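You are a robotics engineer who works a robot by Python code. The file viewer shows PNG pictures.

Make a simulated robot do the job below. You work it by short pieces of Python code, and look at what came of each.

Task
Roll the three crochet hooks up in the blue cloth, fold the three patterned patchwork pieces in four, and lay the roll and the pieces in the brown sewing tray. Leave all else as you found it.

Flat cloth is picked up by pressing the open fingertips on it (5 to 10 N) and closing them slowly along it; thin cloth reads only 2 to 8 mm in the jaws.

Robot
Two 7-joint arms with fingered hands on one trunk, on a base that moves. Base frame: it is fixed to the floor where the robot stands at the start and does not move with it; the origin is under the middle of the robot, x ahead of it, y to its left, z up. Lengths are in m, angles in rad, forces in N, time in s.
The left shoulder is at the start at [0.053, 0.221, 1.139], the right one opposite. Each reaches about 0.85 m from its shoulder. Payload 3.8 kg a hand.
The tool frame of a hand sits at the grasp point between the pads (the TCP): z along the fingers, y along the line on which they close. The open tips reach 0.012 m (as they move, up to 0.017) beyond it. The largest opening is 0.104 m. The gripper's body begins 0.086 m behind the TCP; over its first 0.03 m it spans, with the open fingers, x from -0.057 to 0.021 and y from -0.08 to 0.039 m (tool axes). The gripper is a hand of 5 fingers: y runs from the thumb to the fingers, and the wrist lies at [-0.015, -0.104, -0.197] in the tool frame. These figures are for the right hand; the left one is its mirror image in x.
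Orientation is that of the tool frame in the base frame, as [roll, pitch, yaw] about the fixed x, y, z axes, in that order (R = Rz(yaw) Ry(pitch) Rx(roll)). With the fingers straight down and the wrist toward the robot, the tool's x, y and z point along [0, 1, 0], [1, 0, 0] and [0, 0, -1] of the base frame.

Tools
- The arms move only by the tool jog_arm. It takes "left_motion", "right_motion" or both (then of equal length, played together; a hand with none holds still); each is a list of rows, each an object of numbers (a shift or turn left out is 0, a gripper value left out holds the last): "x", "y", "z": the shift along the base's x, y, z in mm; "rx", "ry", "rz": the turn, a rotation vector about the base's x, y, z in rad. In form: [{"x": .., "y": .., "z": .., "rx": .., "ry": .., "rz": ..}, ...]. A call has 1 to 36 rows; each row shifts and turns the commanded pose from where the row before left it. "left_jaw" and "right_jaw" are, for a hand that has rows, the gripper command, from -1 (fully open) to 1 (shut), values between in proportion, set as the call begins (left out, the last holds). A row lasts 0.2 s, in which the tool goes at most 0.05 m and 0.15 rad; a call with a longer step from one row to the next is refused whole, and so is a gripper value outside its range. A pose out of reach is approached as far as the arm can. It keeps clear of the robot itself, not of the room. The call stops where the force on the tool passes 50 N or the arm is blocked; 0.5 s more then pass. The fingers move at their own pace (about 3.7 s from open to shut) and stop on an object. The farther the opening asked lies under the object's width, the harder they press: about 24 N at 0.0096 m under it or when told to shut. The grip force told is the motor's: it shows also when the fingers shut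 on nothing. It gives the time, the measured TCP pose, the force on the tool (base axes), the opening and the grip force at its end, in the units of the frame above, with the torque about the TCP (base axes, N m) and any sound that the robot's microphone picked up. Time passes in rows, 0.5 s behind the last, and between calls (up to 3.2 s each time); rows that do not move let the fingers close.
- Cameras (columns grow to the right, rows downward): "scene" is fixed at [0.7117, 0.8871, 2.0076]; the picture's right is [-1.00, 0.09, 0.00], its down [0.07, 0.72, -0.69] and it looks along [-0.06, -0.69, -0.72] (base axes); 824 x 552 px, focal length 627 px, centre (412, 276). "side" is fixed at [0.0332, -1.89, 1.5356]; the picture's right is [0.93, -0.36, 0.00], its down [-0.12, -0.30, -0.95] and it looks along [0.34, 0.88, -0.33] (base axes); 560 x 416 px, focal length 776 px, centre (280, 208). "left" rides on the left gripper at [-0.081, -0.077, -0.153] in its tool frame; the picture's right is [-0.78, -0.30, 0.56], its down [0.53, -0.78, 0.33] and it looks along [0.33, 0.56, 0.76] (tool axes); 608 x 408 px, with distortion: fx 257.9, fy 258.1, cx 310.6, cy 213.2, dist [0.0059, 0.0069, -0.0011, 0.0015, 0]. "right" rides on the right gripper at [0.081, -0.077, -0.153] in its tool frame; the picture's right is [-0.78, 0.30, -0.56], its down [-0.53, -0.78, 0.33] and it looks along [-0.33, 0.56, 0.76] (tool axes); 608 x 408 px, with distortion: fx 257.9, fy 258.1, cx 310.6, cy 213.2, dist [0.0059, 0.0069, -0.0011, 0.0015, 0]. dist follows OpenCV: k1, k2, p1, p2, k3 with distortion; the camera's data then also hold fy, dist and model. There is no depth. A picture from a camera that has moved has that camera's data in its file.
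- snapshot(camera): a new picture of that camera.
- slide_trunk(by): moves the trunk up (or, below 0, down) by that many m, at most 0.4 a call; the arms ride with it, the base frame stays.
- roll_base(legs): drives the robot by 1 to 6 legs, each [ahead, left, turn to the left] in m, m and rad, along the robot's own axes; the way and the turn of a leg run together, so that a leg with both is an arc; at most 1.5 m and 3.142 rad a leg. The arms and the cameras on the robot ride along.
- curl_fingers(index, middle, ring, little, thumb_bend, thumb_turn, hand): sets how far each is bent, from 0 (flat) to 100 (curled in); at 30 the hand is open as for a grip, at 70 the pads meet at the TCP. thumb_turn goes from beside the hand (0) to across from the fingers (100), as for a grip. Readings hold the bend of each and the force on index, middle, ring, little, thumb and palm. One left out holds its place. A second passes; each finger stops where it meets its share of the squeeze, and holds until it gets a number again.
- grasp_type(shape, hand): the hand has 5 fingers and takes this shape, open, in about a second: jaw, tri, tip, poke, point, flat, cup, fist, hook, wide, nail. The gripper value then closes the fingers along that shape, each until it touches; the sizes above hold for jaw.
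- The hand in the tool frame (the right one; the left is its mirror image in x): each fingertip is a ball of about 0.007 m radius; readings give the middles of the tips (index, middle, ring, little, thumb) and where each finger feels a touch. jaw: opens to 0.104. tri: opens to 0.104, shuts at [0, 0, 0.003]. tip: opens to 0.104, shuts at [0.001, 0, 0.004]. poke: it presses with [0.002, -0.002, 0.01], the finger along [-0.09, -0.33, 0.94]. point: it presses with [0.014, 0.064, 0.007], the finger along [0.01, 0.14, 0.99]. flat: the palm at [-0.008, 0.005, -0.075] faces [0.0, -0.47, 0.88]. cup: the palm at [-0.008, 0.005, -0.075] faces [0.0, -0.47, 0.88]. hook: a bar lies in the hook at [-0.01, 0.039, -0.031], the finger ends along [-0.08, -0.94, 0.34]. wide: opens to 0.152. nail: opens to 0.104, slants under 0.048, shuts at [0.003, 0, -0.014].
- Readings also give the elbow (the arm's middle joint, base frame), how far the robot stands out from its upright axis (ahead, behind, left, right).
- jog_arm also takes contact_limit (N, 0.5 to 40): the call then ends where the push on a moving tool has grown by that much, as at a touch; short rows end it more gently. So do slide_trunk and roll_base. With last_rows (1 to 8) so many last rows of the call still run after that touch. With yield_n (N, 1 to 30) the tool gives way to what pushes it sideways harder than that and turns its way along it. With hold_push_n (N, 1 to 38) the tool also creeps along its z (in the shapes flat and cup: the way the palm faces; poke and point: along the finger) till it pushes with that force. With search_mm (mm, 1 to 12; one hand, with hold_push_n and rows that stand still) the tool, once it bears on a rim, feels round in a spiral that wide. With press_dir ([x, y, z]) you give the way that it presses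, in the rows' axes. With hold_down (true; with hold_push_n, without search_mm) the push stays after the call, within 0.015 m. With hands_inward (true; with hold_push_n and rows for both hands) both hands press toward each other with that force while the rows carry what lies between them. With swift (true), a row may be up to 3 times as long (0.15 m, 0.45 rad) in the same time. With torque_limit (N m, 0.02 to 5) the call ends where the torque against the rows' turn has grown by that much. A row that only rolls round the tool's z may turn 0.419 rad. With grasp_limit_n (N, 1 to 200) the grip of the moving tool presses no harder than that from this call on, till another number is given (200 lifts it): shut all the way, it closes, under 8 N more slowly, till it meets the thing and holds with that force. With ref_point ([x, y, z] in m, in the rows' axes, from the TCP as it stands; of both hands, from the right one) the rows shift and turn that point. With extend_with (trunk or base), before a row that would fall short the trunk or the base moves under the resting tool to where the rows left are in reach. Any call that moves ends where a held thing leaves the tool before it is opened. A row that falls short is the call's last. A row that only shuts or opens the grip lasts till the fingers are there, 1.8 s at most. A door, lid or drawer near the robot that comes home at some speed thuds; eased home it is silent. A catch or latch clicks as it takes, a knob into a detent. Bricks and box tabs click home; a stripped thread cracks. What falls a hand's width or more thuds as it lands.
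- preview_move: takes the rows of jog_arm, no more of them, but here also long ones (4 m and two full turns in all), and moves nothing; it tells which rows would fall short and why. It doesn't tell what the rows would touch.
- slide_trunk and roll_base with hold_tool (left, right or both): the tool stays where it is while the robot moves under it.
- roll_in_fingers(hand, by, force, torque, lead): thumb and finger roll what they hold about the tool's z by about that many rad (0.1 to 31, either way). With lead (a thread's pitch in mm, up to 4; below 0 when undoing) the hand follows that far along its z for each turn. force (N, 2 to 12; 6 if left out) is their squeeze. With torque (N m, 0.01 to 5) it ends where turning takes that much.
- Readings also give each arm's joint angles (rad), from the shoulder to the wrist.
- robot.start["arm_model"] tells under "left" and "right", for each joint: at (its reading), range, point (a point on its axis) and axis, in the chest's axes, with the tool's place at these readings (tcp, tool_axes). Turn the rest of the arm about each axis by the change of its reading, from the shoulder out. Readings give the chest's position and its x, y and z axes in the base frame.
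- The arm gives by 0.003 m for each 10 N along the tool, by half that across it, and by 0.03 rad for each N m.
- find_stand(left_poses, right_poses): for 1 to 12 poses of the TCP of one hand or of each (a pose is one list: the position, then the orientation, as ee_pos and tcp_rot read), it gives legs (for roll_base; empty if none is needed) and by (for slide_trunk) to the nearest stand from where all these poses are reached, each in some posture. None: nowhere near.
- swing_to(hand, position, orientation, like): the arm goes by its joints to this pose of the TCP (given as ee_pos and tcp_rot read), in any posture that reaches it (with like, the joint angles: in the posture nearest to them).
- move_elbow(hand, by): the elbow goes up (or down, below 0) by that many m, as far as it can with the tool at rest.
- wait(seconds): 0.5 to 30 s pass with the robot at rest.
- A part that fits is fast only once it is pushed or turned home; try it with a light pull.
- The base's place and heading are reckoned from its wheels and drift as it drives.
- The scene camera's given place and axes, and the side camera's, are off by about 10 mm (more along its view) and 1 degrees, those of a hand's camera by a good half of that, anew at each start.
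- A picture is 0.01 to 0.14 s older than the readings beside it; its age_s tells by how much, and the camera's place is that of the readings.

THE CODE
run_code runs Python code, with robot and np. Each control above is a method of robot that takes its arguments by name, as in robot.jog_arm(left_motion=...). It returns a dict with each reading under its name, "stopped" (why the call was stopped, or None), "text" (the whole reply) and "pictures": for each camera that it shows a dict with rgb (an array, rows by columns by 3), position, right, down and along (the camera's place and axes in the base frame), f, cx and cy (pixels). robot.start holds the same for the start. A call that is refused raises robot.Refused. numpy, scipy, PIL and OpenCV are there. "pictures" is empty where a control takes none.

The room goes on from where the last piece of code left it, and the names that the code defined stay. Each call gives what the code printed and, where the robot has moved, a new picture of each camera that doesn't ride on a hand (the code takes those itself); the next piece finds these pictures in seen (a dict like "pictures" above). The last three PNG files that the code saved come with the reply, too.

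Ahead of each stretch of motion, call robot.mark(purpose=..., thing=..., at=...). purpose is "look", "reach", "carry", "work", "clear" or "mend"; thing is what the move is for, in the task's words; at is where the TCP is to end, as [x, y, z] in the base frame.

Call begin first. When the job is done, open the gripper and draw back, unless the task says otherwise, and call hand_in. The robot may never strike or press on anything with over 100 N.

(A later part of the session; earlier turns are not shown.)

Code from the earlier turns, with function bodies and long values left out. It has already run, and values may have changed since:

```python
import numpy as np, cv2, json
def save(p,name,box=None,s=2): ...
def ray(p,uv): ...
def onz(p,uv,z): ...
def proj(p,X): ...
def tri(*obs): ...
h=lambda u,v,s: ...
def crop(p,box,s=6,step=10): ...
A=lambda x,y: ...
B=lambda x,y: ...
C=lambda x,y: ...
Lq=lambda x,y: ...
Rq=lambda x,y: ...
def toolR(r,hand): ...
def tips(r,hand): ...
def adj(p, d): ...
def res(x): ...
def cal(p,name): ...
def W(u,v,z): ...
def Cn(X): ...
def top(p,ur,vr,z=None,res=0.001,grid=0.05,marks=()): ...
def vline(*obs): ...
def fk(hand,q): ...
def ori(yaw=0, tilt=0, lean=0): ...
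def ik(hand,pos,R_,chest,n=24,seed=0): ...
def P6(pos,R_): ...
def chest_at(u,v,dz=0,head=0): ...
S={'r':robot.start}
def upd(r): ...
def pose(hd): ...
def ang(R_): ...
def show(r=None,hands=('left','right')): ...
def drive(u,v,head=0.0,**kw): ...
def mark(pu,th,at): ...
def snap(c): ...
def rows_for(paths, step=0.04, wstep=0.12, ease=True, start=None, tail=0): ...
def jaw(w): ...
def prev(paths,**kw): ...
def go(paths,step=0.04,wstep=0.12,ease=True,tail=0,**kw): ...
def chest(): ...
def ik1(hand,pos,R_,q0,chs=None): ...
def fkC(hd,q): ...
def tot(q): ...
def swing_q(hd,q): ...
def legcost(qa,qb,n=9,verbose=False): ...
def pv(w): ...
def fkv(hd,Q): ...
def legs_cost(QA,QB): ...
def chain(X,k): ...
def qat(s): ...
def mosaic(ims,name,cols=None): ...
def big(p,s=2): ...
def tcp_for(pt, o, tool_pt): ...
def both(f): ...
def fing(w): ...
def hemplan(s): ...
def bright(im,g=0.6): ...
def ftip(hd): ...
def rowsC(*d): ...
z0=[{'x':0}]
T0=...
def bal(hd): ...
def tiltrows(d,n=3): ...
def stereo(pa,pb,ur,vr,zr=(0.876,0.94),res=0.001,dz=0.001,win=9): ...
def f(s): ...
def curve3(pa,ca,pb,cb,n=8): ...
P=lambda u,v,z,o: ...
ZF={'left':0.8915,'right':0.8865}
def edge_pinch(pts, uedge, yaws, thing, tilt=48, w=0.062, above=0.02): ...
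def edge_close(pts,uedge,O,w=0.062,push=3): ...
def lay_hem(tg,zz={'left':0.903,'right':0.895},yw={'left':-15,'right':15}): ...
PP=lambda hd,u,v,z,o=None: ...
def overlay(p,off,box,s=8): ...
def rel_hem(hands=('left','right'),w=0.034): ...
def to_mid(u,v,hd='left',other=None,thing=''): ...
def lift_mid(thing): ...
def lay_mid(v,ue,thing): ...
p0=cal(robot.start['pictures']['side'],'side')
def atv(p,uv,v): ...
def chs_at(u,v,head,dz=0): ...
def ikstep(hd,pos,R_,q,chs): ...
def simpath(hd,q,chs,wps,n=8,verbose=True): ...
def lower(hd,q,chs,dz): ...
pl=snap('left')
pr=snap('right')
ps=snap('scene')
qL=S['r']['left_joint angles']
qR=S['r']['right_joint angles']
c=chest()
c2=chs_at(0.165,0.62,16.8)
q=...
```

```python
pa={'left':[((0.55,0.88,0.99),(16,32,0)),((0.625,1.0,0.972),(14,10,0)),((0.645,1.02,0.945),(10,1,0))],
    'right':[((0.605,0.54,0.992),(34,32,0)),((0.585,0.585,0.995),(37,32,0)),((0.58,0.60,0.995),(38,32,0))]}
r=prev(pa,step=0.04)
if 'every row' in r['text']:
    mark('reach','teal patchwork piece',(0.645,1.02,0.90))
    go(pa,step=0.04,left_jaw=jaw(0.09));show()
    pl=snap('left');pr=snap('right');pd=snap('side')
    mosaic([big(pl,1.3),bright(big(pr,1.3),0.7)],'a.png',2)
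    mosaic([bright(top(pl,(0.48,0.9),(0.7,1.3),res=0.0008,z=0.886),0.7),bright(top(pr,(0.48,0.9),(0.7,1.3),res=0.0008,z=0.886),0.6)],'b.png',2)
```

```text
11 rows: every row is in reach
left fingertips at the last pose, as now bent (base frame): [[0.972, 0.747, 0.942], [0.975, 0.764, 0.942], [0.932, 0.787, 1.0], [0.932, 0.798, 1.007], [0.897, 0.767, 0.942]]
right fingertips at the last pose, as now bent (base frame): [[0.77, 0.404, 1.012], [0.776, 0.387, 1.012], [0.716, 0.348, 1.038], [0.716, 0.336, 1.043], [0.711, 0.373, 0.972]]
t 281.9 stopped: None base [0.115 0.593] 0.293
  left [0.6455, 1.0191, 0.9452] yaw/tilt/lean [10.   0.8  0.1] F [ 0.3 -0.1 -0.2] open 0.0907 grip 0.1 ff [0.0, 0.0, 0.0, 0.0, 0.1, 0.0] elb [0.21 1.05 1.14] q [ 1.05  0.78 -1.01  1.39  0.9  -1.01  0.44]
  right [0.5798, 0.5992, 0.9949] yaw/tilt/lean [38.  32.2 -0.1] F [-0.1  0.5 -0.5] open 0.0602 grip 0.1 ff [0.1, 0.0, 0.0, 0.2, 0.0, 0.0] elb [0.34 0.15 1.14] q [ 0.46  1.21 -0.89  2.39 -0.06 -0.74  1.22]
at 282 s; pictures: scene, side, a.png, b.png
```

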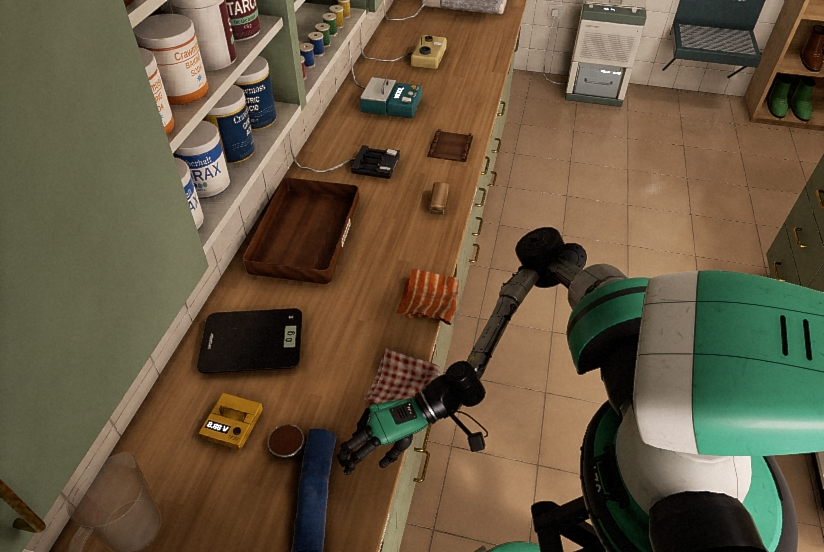

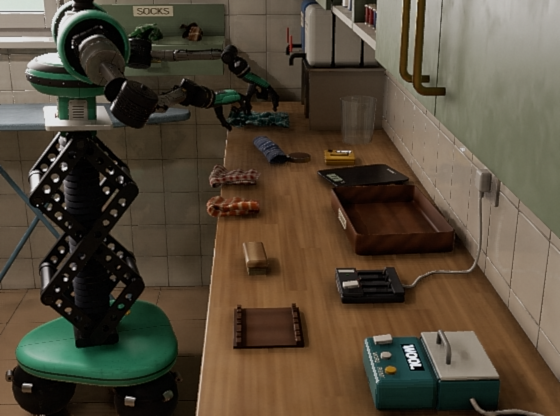

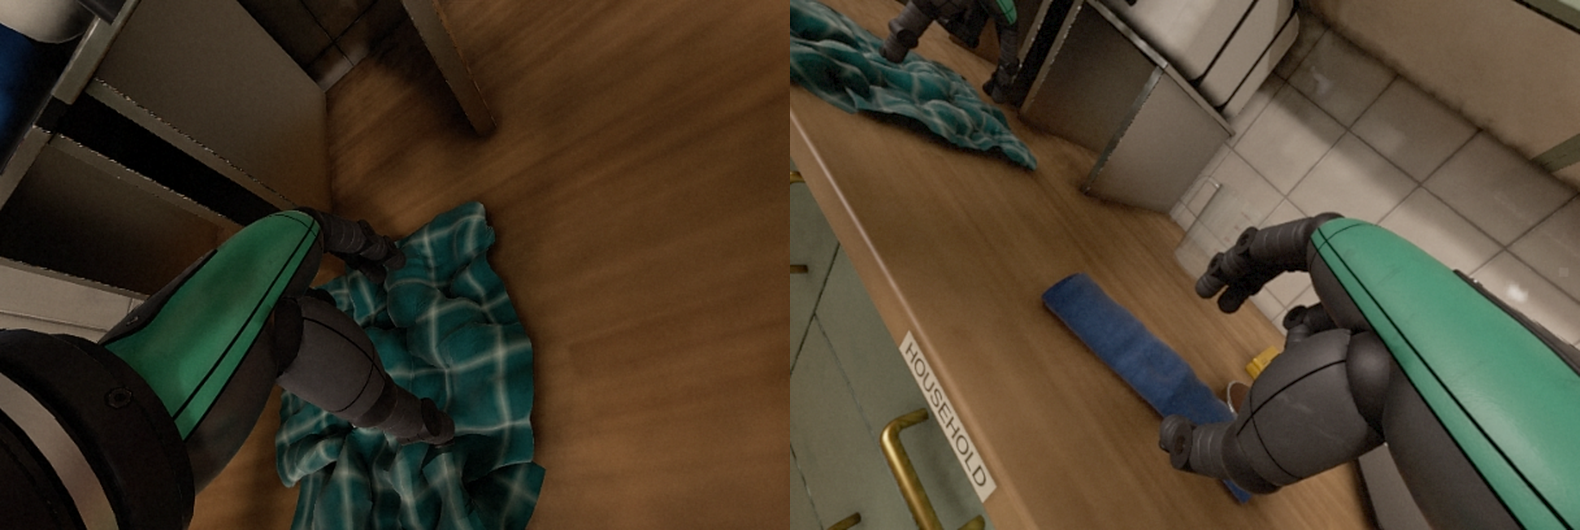

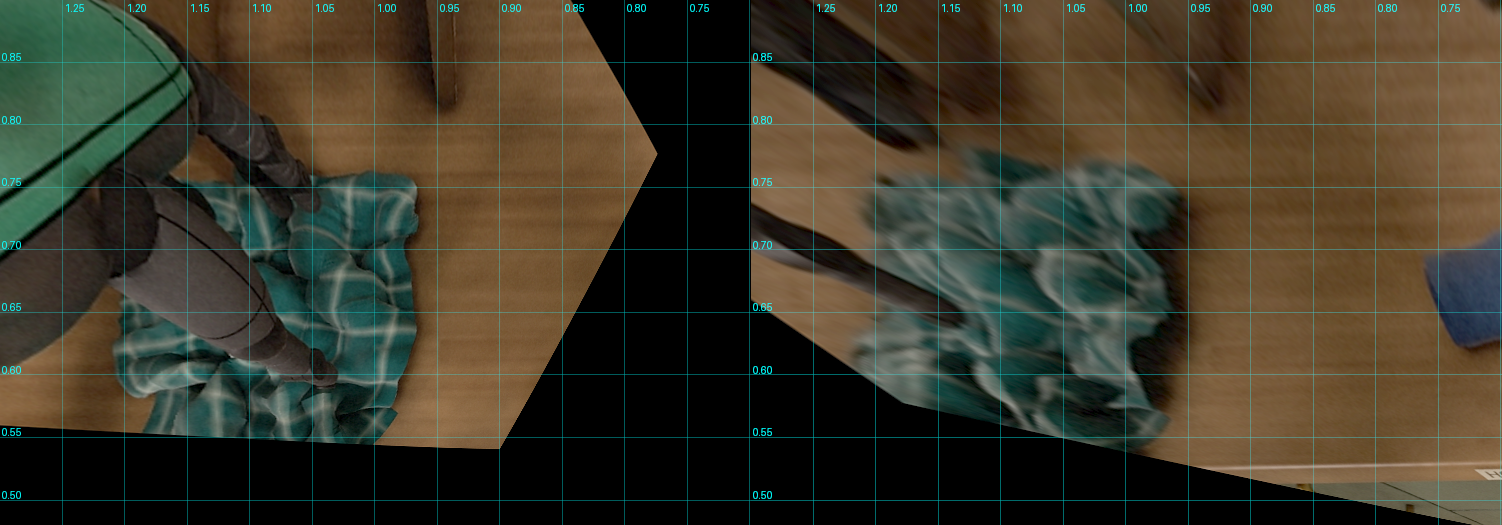

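```python
mark('reach','teal patchwork piece',(0.648,1.0,0.895))
go({'left':[((0.648,1.003,0.92),(0,0.5,0)),((0.648,1.0,0.898),(-3,0.3,0))]},step=0.015)
r=S['r'];T0['left']=toolR(r,'left').T@np.array(r['left_torque']);print(Cn(r['left_force']))
upd(robot.jog_arm(left_motion=z0*4,hold_push_n=5));show(hands=['left']);print(bal('left'))
pl=snap('left');pr=snap('right')
mosaic([big(pl,1.3),bright(big(pr,1.3),0.7)],'a.png',2)
mosaic([bright(top(pl,(0.48,0.9),(0.7,1.3),res=0.0008,z=0.886),0.7),bright(top(pr,(0.48,0.9),(0.7,1.3),res=0.0008,z=0.886),0.6)],'b.png',2)
```

```text
[ 0.443 -0.062 -0.4  ]
t 285.3 stopped: None base [0.115 0.593] 0.293
  left [0.6484, 1.0004, 0.8958] yaw/tilt/lean [-3.  1.  0.] F [-0.5  0.2  5.1] open 0.0902 grip 0.1 ff [0.0, 0.1, 0.0, 0.0, 0.2, 0.0] elb [0.21 1.04 1.12] q [ 0.99  0.73 -1.02  1.27  1.04 -0.87  0.11]
(np.float64(0.0229), np.float64(-5.1))
at 285 s; pictures: scene, side, a.png, b.png
```

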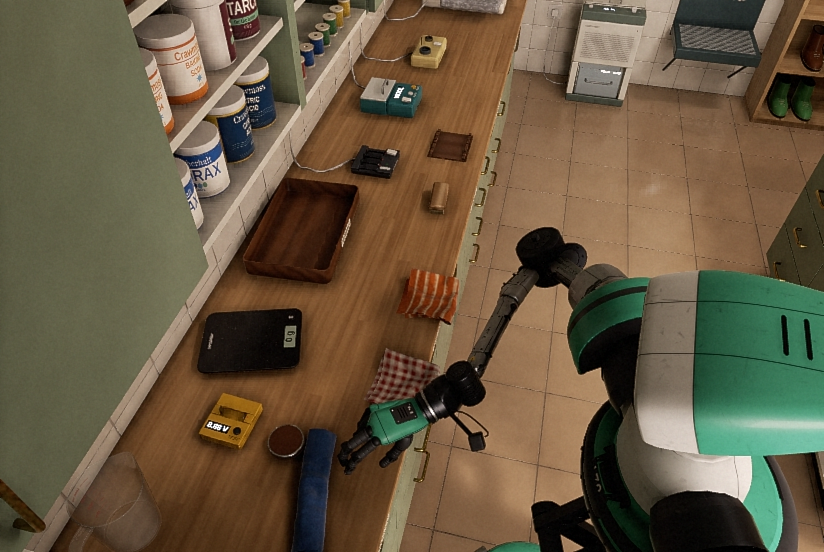

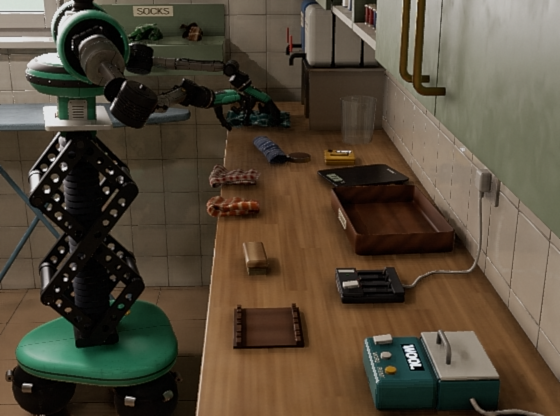

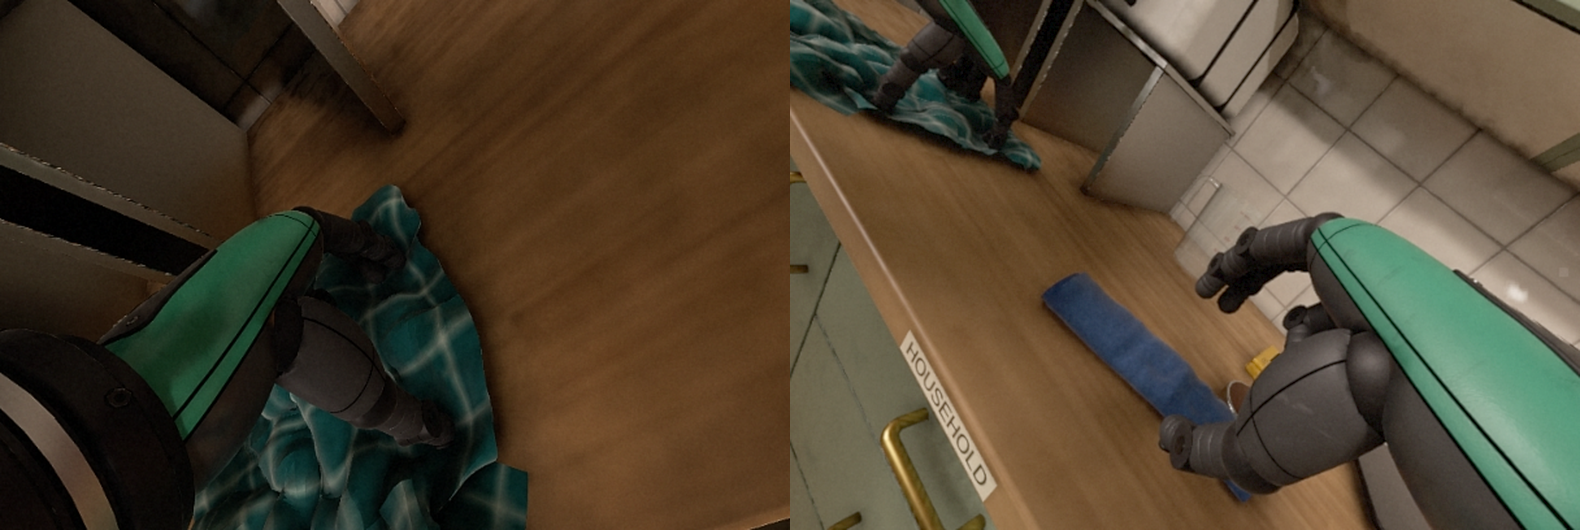

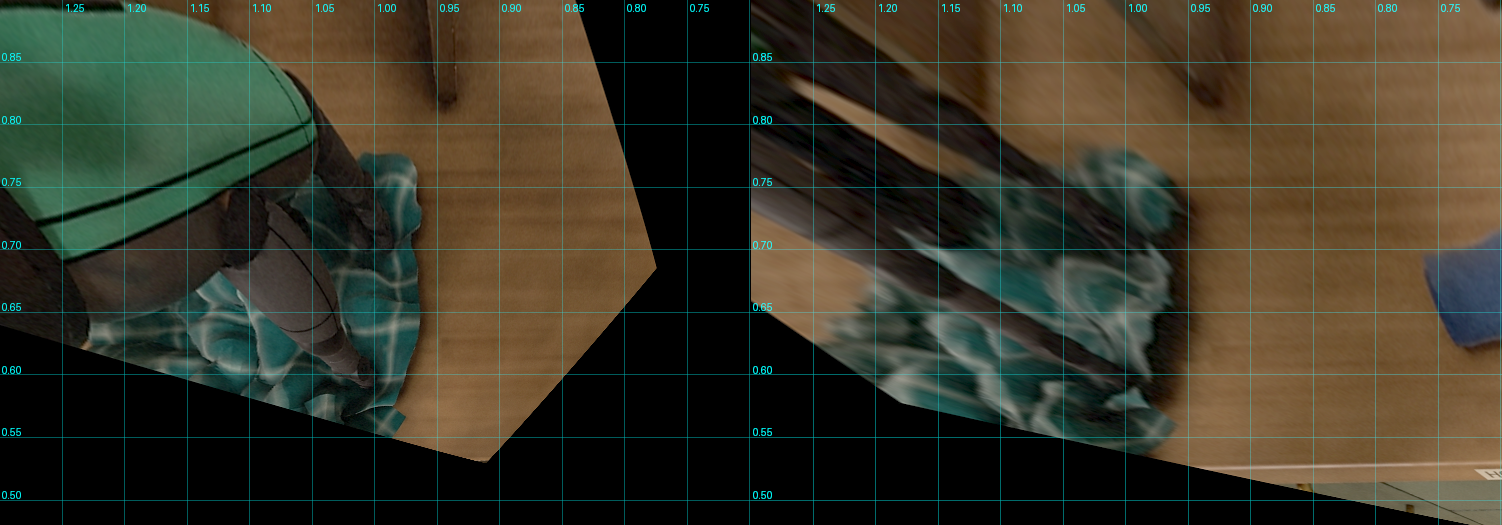

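```python
mark('carry','teal patchwork piece',(0.648,0.815,0.896))
d=[6,12,17,20,20,20,20,20,18,15,11,6]
upd(robot.jog_arm(left_motion=rowsC(*[(0,-a,0) for a in d]),hold_push_n=4));show(hands=['left']);print(bal('left'))
pl=snap('left');pr=snap('right');pd=snap('side')
mosaic([big(pl,1.3),bright(big(pr,1.3),0.7)],'a.png',2)
mosaic([bright(top(pl,(0.48,0.9),(0.65,1.2),res=0.0007,z=0.886),0.7),bright(top(pr,(0.48,0.9),(0.65,1.2),res=0.0007,z=0.886),0.6),bright(crop(pd,(200,90,320,160),6,20),0.7)],'b.png',2)
```

```text
t 288.3 stopped: None base [0.115 0.593] 0.293
  left [0.6481, 0.8143, 0.8952] yaw/tilt/lean [-2.9  1.   0. ] F [0.9 0.6 4.8] open 0.0902 grip 0.0 ff [0.0, 0.0, 0.0, 0.0, 0.2, 0.0] elb [0.25 0.99 1.09] q [ 0.95  0.5  -1.09  1.51  0.63 -1.06  0.59]
(np.float64(-0.0155), np.float64(-4.8))
at 288 s; pictures: scene, side, a.png, b.png
```

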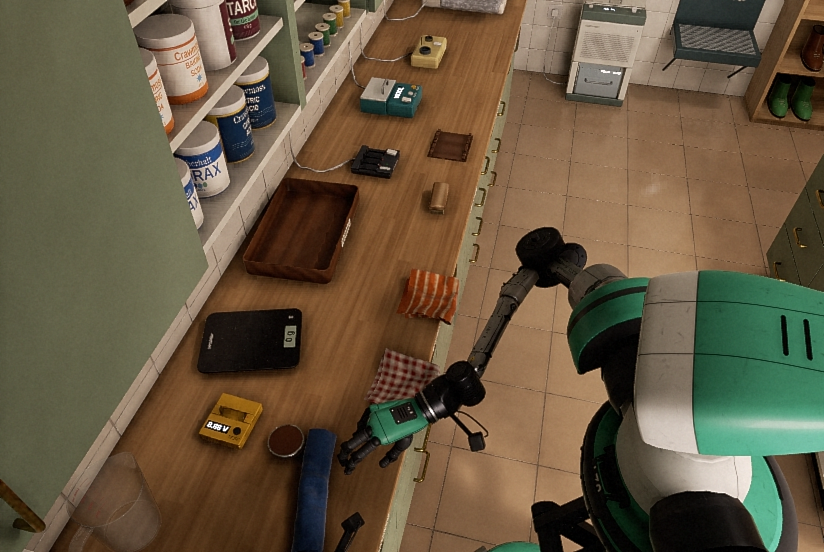

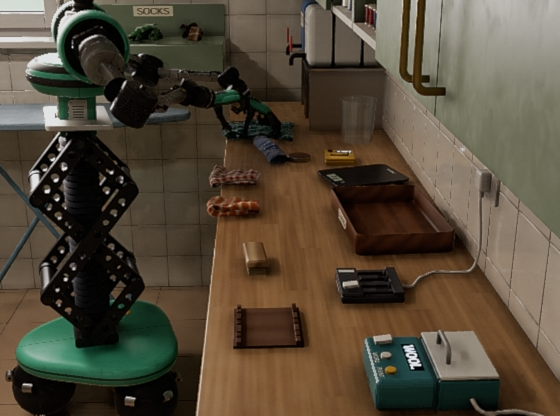

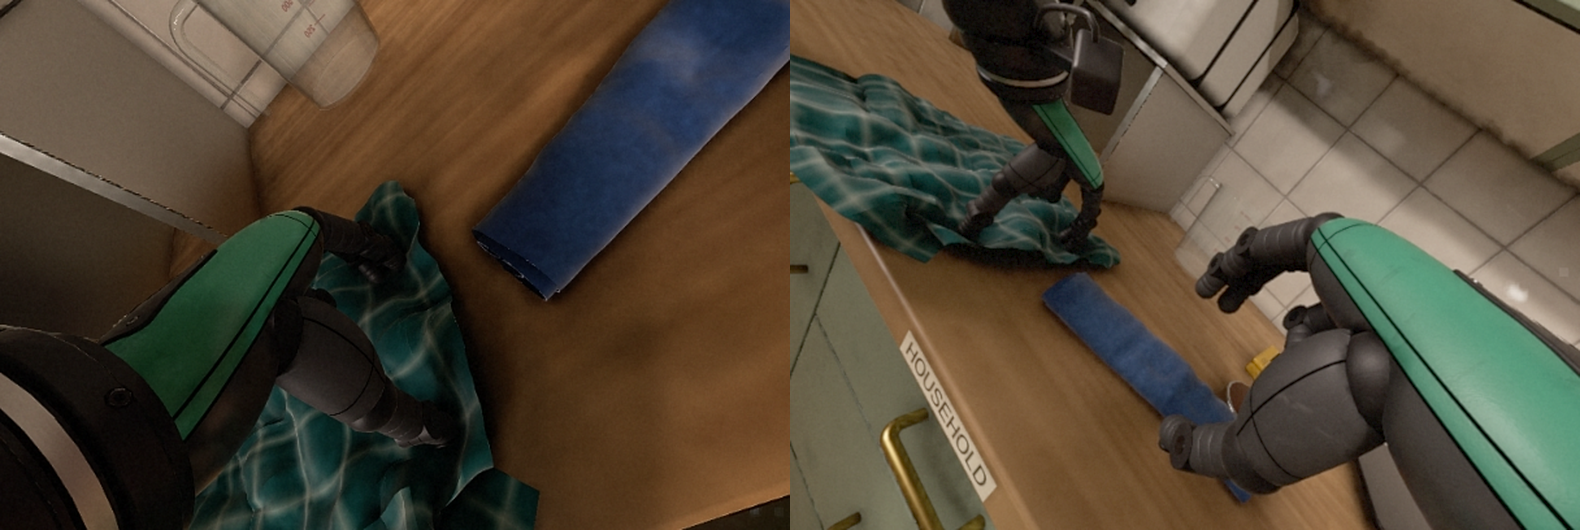

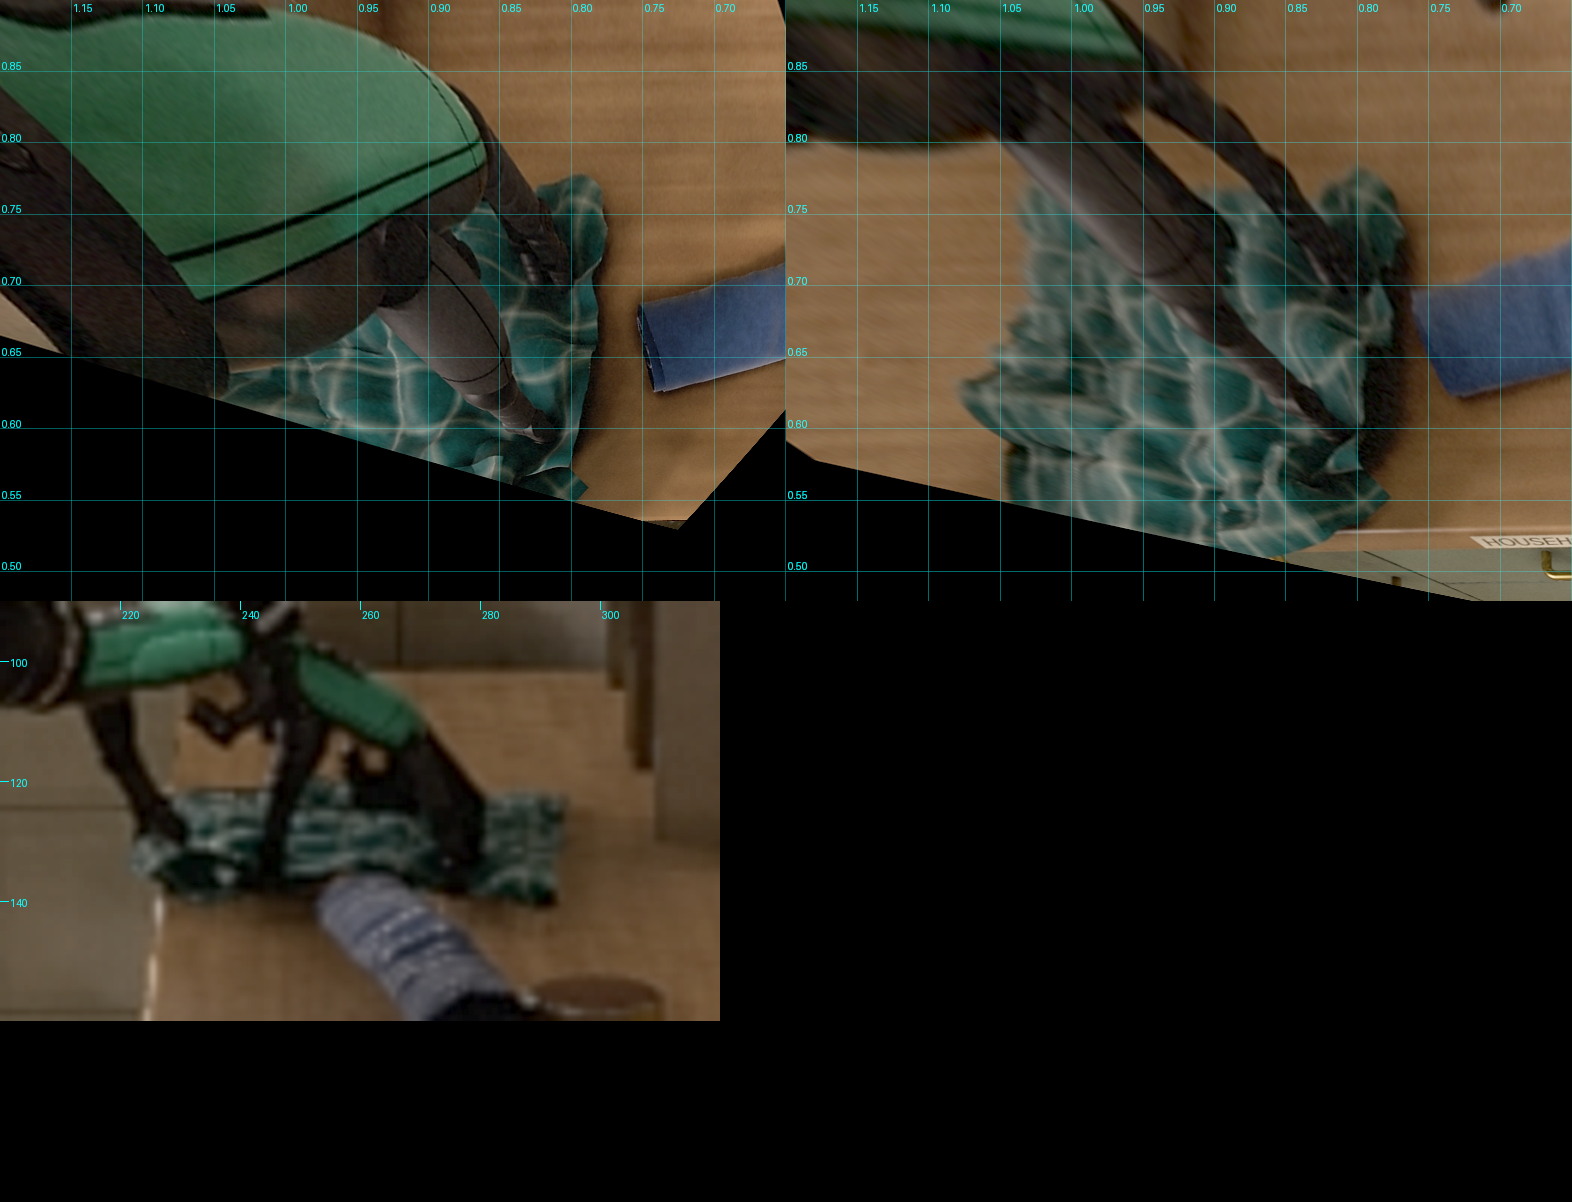

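```python
pa={'left':[((0.645,0.82,0.935),(-2,4,0)),((0.585,0.93,0.97),(8,26,0)),((0.525,1.015,0.945),(14,44,0))],
    'right':[((0.575,0.605,0.994),(37,33,0)),((0.545,0.70,0.975),(33,38,0)),((0.528,0.79,0.945),(28,44,0))]}
r=prev(pa,step=0.035)
if 'every row' in r['text']:
    mark('reach','teal patchwork piece',(0.53,0.80,0.89))
    go(pa,step=0.035,left_jaw=jaw(0.062));show()
    pl=snap('left');pr=snap('right');pd=snap('side')
    mosaic([bright(big(pl,1.3),0.75),bright(big(pr,1.3),0.7)],'a.png',2)
    mosaic([bright(top(pl,(0.47,0.8),(0.72,1.12),res=0.0005,z=0.884),0.7),bright(top(pr,(0.47,0.8),(0.72,1.12),res=0.0005,z=0.884),0.6)],'b.png',2)
```

```text
10 rows: every row is in reach
left fingertips at the last pose, as now bent (base frame): [[0.86, 0.784, 0.975], [0.862, 0.801, 0.975], [0.78, 0.824, 0.977], [0.775, 0.836, 0.981], [0.784, 0.799, 0.903]]
right fingertips at the last pose, as now bent (base frame): [[0.781, 0.595, 0.968], [0.784, 0.578, 0.968], [0.714, 0.55, 0.98], [0.711, 0.537, 0.984], [0.727, 0.577, 0.916]]
t 290.8 stopped: None base [0.115 0.593] 0.293
  left [0.5243, 1.0151, 0.9418] yaw/tilt/lean [13.5 43.6 -0.1] F [ 0.3  0.  -0.1] open 0.0621 grip 0.0 ff [0.1, 0.0, 0.0, 0.0, 0.1, 0.0] elb [0.02 1.08 1.12] q [ 0.04  1.21 -0.58  2.05 -0.75 -0.63  1.86]
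  right [0.5285, 0.7903, 0.945] yaw/tilt/lean [28.1 43.6 -0.1] F [-0.3  0.4 -0.3] open 0.0602 grip 0.0 ff [0.1, 0.0, 0.1, 0.0, 0.0, 0.0] elb [0.33 0.35 0.98] q [ 0.42  0.35 -1.19  1.96 -0.82 -1.11  1.28]
at 291 s; pictures: scene, side, a.png, b.png
```

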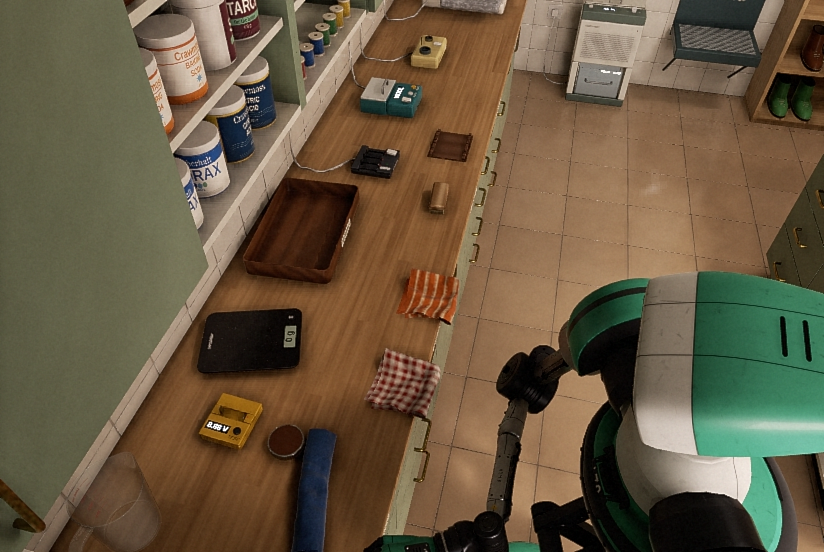

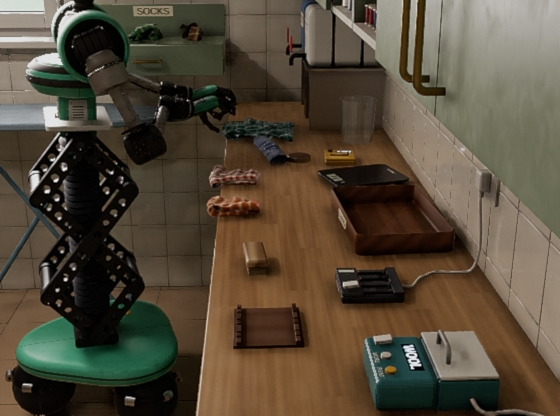

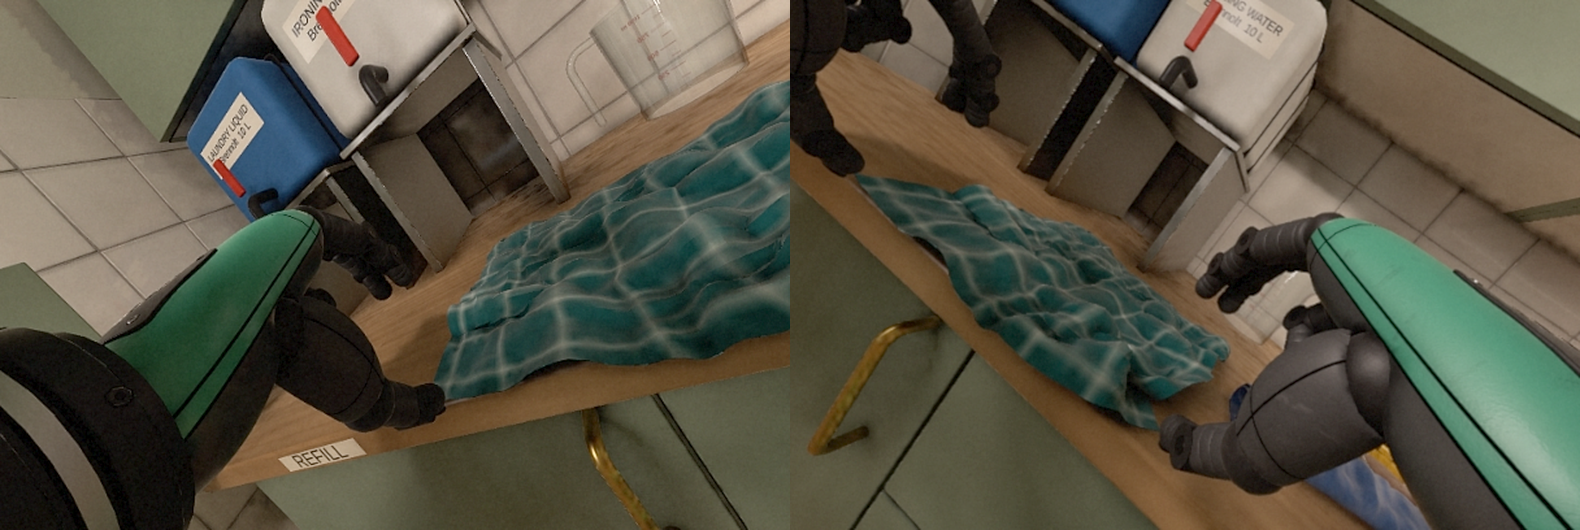

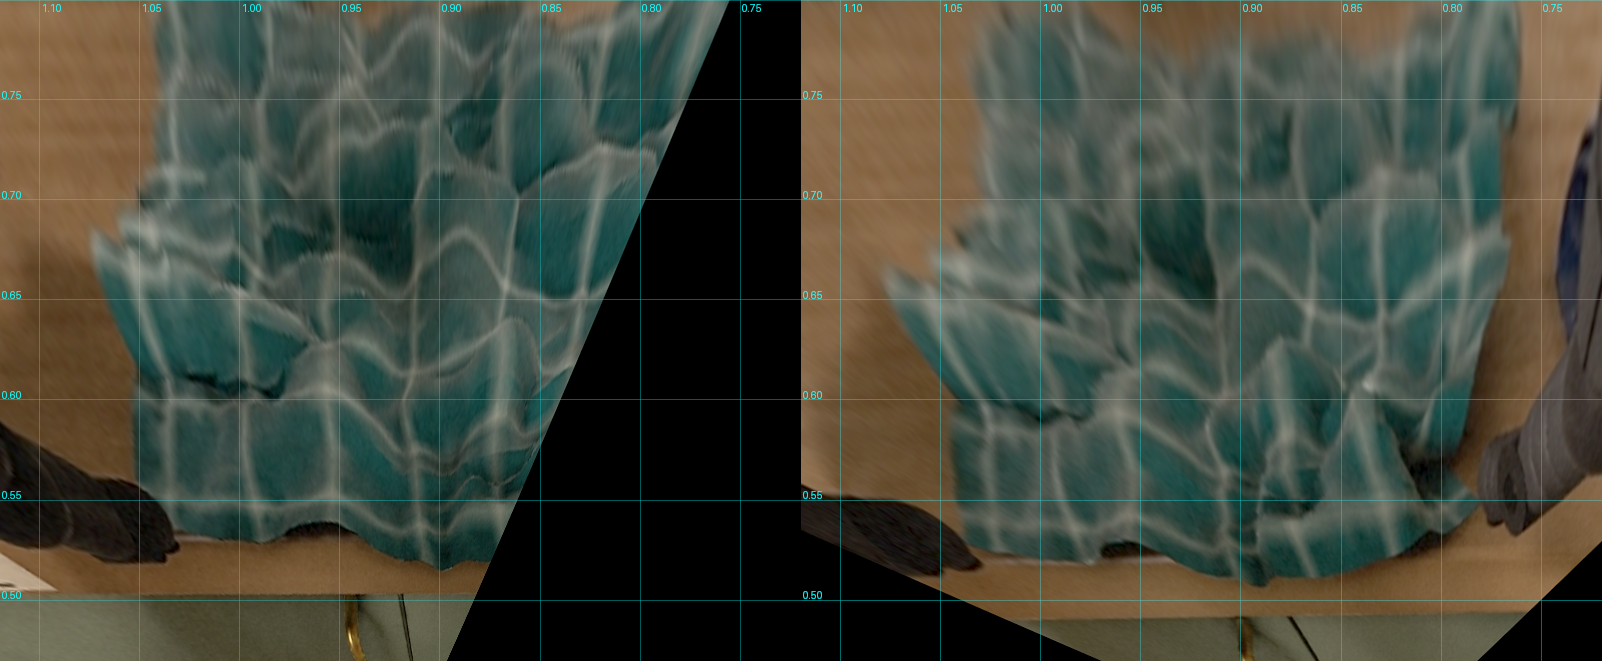

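```python
for nm,uv in (('front top',(222,44.2)),('back top',(224,36)),('panel top',(224,4))):
    X,e=tri((pl,(27/1.3,263/1.3)),(p0,uv));print(nm,Cn(X).round(3),e)
pts={'left':(0.554,1.027),'right':(0.547,0.816)};O={'left':(12,48,0),'right':(25,48,0)}
pa={hd:[PP(hd,p[0]-0.002,p[1],0.935,(O[hd][0],47,0)),PP(hd,p[0],p[1],ZF[hd]+0.02)] for hd,p in pts.items()}
pb={'left':pa['left']+[((0.522,1.025,0.893),(12,48,0)),((0.50,1.028,0.96),(12,40,0)),((0.545,1.028,1.02),(10,18,0)),((0.665,1.028,0.903),(4,-12,0)),((0.71,1.02,0.909),(4,-12,0))],
    'right':pa['right']+[((0.522,0.812,0.889),(25,48,0)),((0.50,0.81,0.955),(25,40,0)),((0.545,0.81,1.013),(25,18,0)),((0.665,0.81,0.895),(25,-12,0)),((0.71,0.817,0.901),(25,-12,0))]}
prev(pb);
for hd in pb: simpath(hd,S['r'][hd+'_joint angles'],chest(),[(str(i),)+w for i,w in enumerate(pb[hd])])
```

```text
front top [0.522 1.276 1.144] [0.0143, 0.0143]
back top [0.534 1.324 1.167] [0.0087, 0.0087]
panel top [0.561 1.489 1.254] [0.0275, 0.0275]
15 rows: every row is in reach
left fingertips at the last pose, as now bent (base frame): [[1.031, 0.725, 0.897], [1.036, 0.741, 0.897], [1.009, 0.764, 0.964], [1.012, 0.774, 0.971], [0.961, 0.751, 0.914]]
right fingertips at the last pose, as now bent (base frame): [[0.968, 0.562, 0.889], [0.97, 0.545, 0.889], [0.94, 0.524, 0.956], [0.942, 0.513, 0.964], [0.895, 0.545, 0.906]]
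  l 0        err 0.000 elb [0.02 1.06 1.1 ] maxv 1.08 q [-0.02  1.11 -0.55  1.93 -1.07 -0.56  2.07]
  l 1        err 0.000 elb [0.02 1.05 1.08] maxv 1.06 q [-0.01  1.03 -0.57  1.84 -1.23 -0.55  2.16]
  l 2        err 0.000 elb [0.01 1.05 1.09] maxv 1.05 q [-0.03  1.06 -0.56  1.86 -1.21 -0.55  2.17]
  l 3        err 0.000 elb [0.01 1.09 1.18] maxv 1.09 q [-0.04  1.42 -0.5   2.14 -0.66 -0.61  1.94]
  l 4        err 0.000 elb [0.07 1.1  1.17] maxv 1.10 q [ 0.62  1.28 -0.67  2.04  0.72 -0.81  0.75]
  l 5        err 0.000 elb [0.28 1.   1.13] maxv 1.09 q [ 1.13  0.49 -0.92  0.86  0.98 -1.14  0.01]
  l 6        err 0.014 elb [0.35 0.89 1.21] maxv 0.99 q [ 1.43  0.07 -0.88  0.03  1.04 -0.96 -0.35]
  r 0        err 0.000 elb [0.31 0.37 0.97] maxv 0.37 q [ 0.38  0.27 -1.25  1.8  -1.03 -1.13  1.44]
  r 1        err 0.000 elb [0.31 0.37 0.97] maxv 0.37 q [ 0.37  0.26 -1.27  1.7  -1.11 -1.1   1.56]
  r 2        err 0.000 elb [0.31 0.38 0.97] maxv 0.38 q [ 0.38  0.24 -1.27  1.69 -1.09 -1.11  1.53]
  r 3        err 0.000 elb [0.31 0.39 0.97] maxv 0.39 q [ 0.38  0.21 -1.2   1.96 -0.81 -1.25  1.18]
  r 4        err 0.000 elb [0.35 0.45 1.  ] maxv 0.45 q [ 0.58  0.03 -0.9   1.93 -0.23 -1.54  0.76]
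  r 5        err 0.000 elb [0.41 0.52 1.08] maxv 0.52 q [ 0.92 -0.16 -0.64  0.95  0.19 -1.36  0.48]
  r 6        err 0.000 elb [0.42 0.55 1.14] maxv 0.55 q [ 1.15 -0.26 -0.59  0.52  0.24 -1.18  0.39]
at 291 s; pictures: scene, side
```

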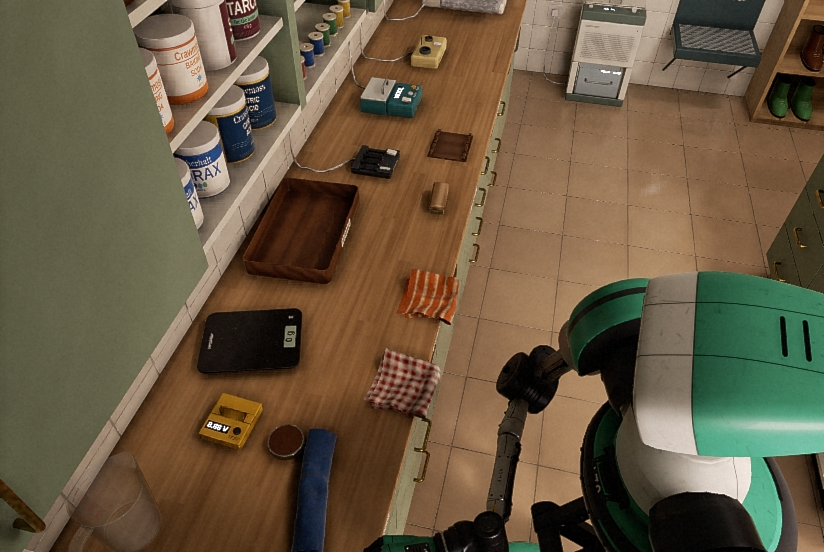

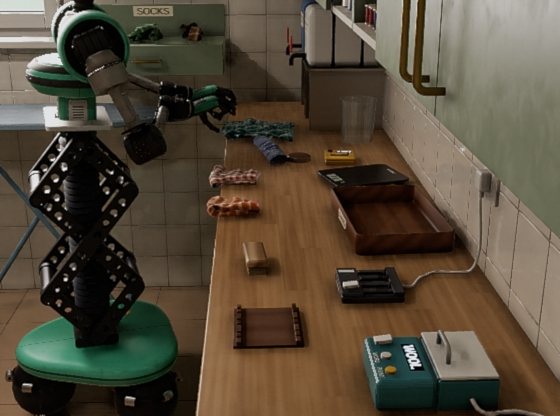

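```python
for nm,a,b in (('spout',(367,70),(1178,62)),('spout end',(381,102),(1191,84)),('lever bottom',(351,62),(1191,47))):
    X,e=tri((pl,(a[0]/1.3,a[1]/1.3)),(pr,((b[0]-790)/1.3,b[1]/1.3)));print(nm,Cn(X).round(3),e)
mark('reach','teal patchwork piece',(0.522,0.812,0.889))
go(pa,step=0.025)
edge_close(pts,0.527,O)
pl=snap('left');pr=snap('right');pd=snap('side')
mosaic([bright(big(pl,1.3),0.75),bright(big(pr,1.3),0.7)],'a.png',2)
mosaic([bright(crop(pl,(260,180,400,320),5,50),0.6),bright(crop(pr,(240,200,380,340),5,50),0.6)],'b.png',2)
```

```text
spout [0.728 1.013 1.12 ] [0.0035, 0.0035]
spout end [0.957 1.103 1.162] [0.0068, 0.0068]
lever bottom [0.782 1.042 1.158] [0.0025, 0.0025]
dragged [array([0.529, 1.027, 0.893]), array([0.529, 0.815, 0.884])]
t 298.8 stopped: None base [0.115 0.593] 0.293
  left [0.5203, 1.0253, 0.895] yaw/tilt/lean [11.5 48.2  0. ] F [ 0.3 -0.2  0. ] open 0.0 grip 14.7 ff [0.0, 0.0, 0.0, 0.1, 0.0, 0.0] elb [0.01 1.06 1.09] q [-0.04  1.08 -0.56  1.87 -1.23 -0.56  2.2 ]
  right [0.5217, 0.8122, 0.8873] yaw/tilt/lean [25. 48.  0.] F [-0.3  0.3  1.3] open 0.0 grip 0.1 ff [0.0, 0.0, 0.0, 0.1, 0.0, 0.0] elb [0.31 0.38 0.97] q [ 0.37  0.23 -1.25  1.69 -1.1  -1.09  1.53]
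left [[-0.0094, 0.0011, 0.0032], [0.0089, 0.0116, 0.0018], [0.0021, -0.0031, 0.0021]]
right [[0.0087, 0.0012, 0.0037], [-0.0088, 0.0031, 0.0044], [-0.0006, -0.0115, 0.004]]
at 299 s; pictures: scene, side, a.png, b.png
```

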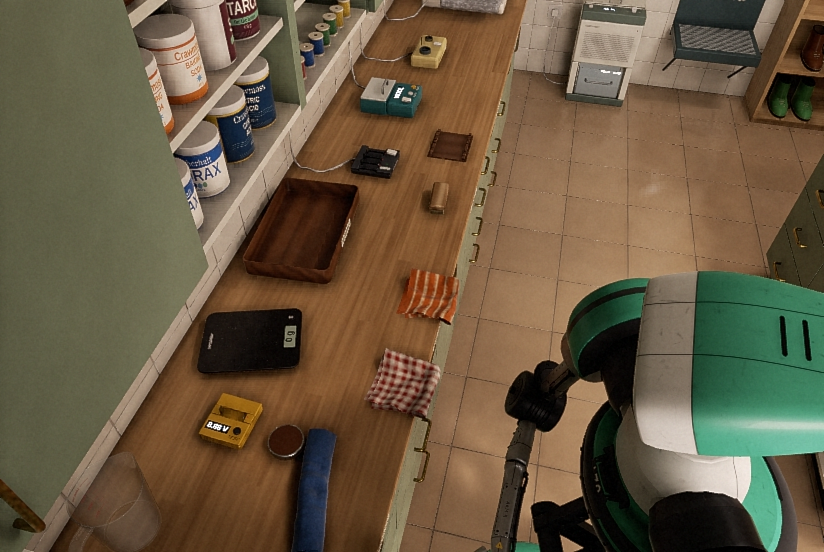

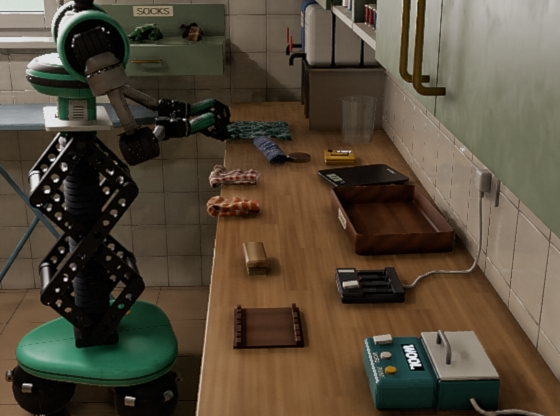

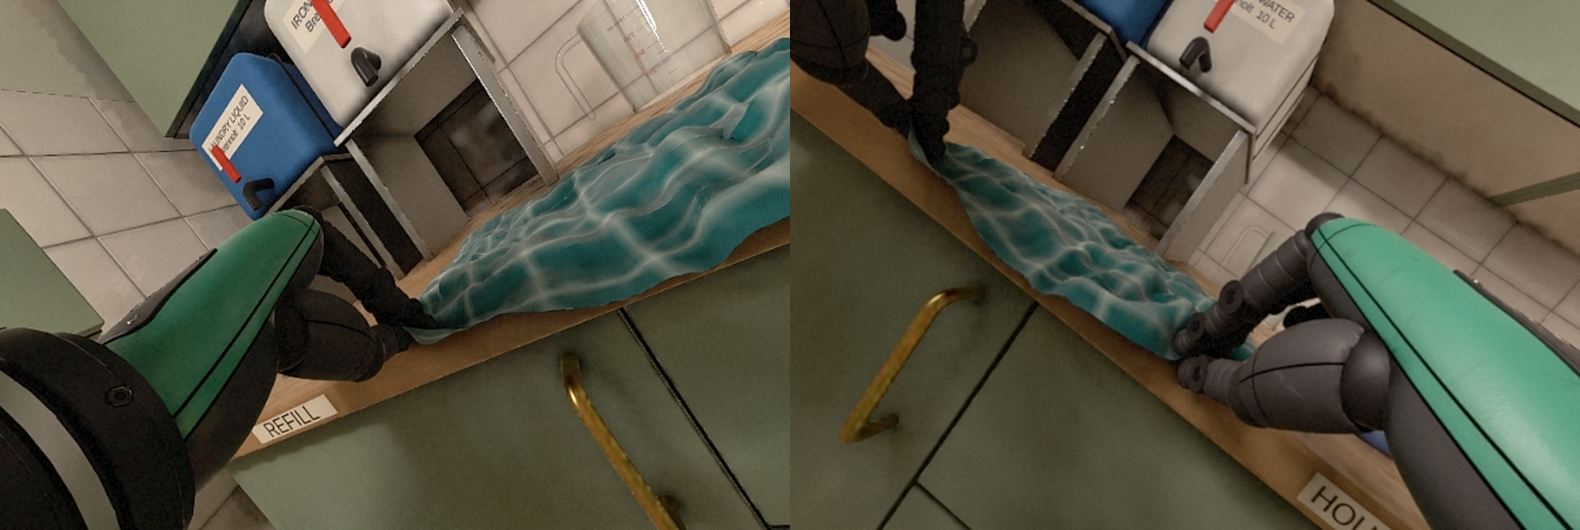

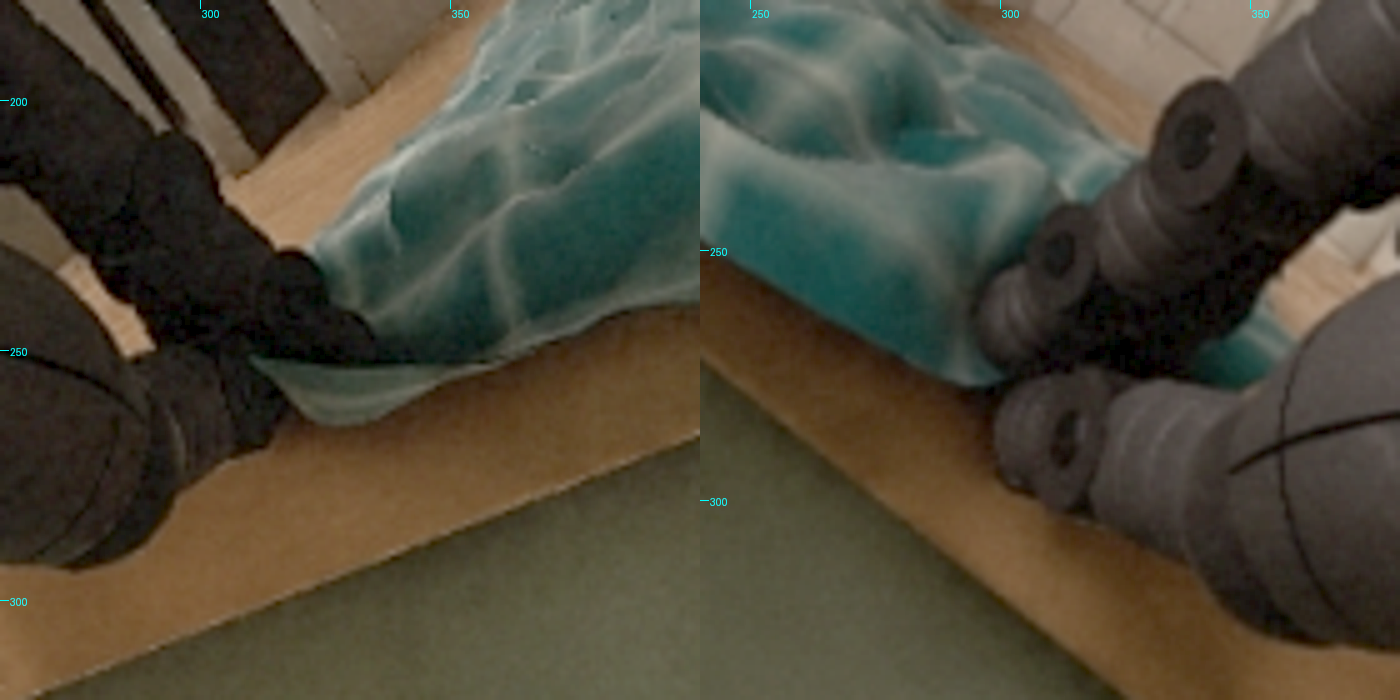

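```python
acc=np.mean([robot.snapshot(camera='right')['pictures']['right']['rgb'].astype(float) for i in range(4)],axis=0).astype(np.uint8)
pp=dict(pr);pp['rgb']=acc
mosaic([bright(crop(pp,(280,235,370,305),12,10),0.42)],'a.png',1)
mosaic([bright(crop(snap('side'),(200,100,310,160),10,20),0.6)],'b.png',1)
```

```text
at 299 s; pictures: a.png, b.png
```

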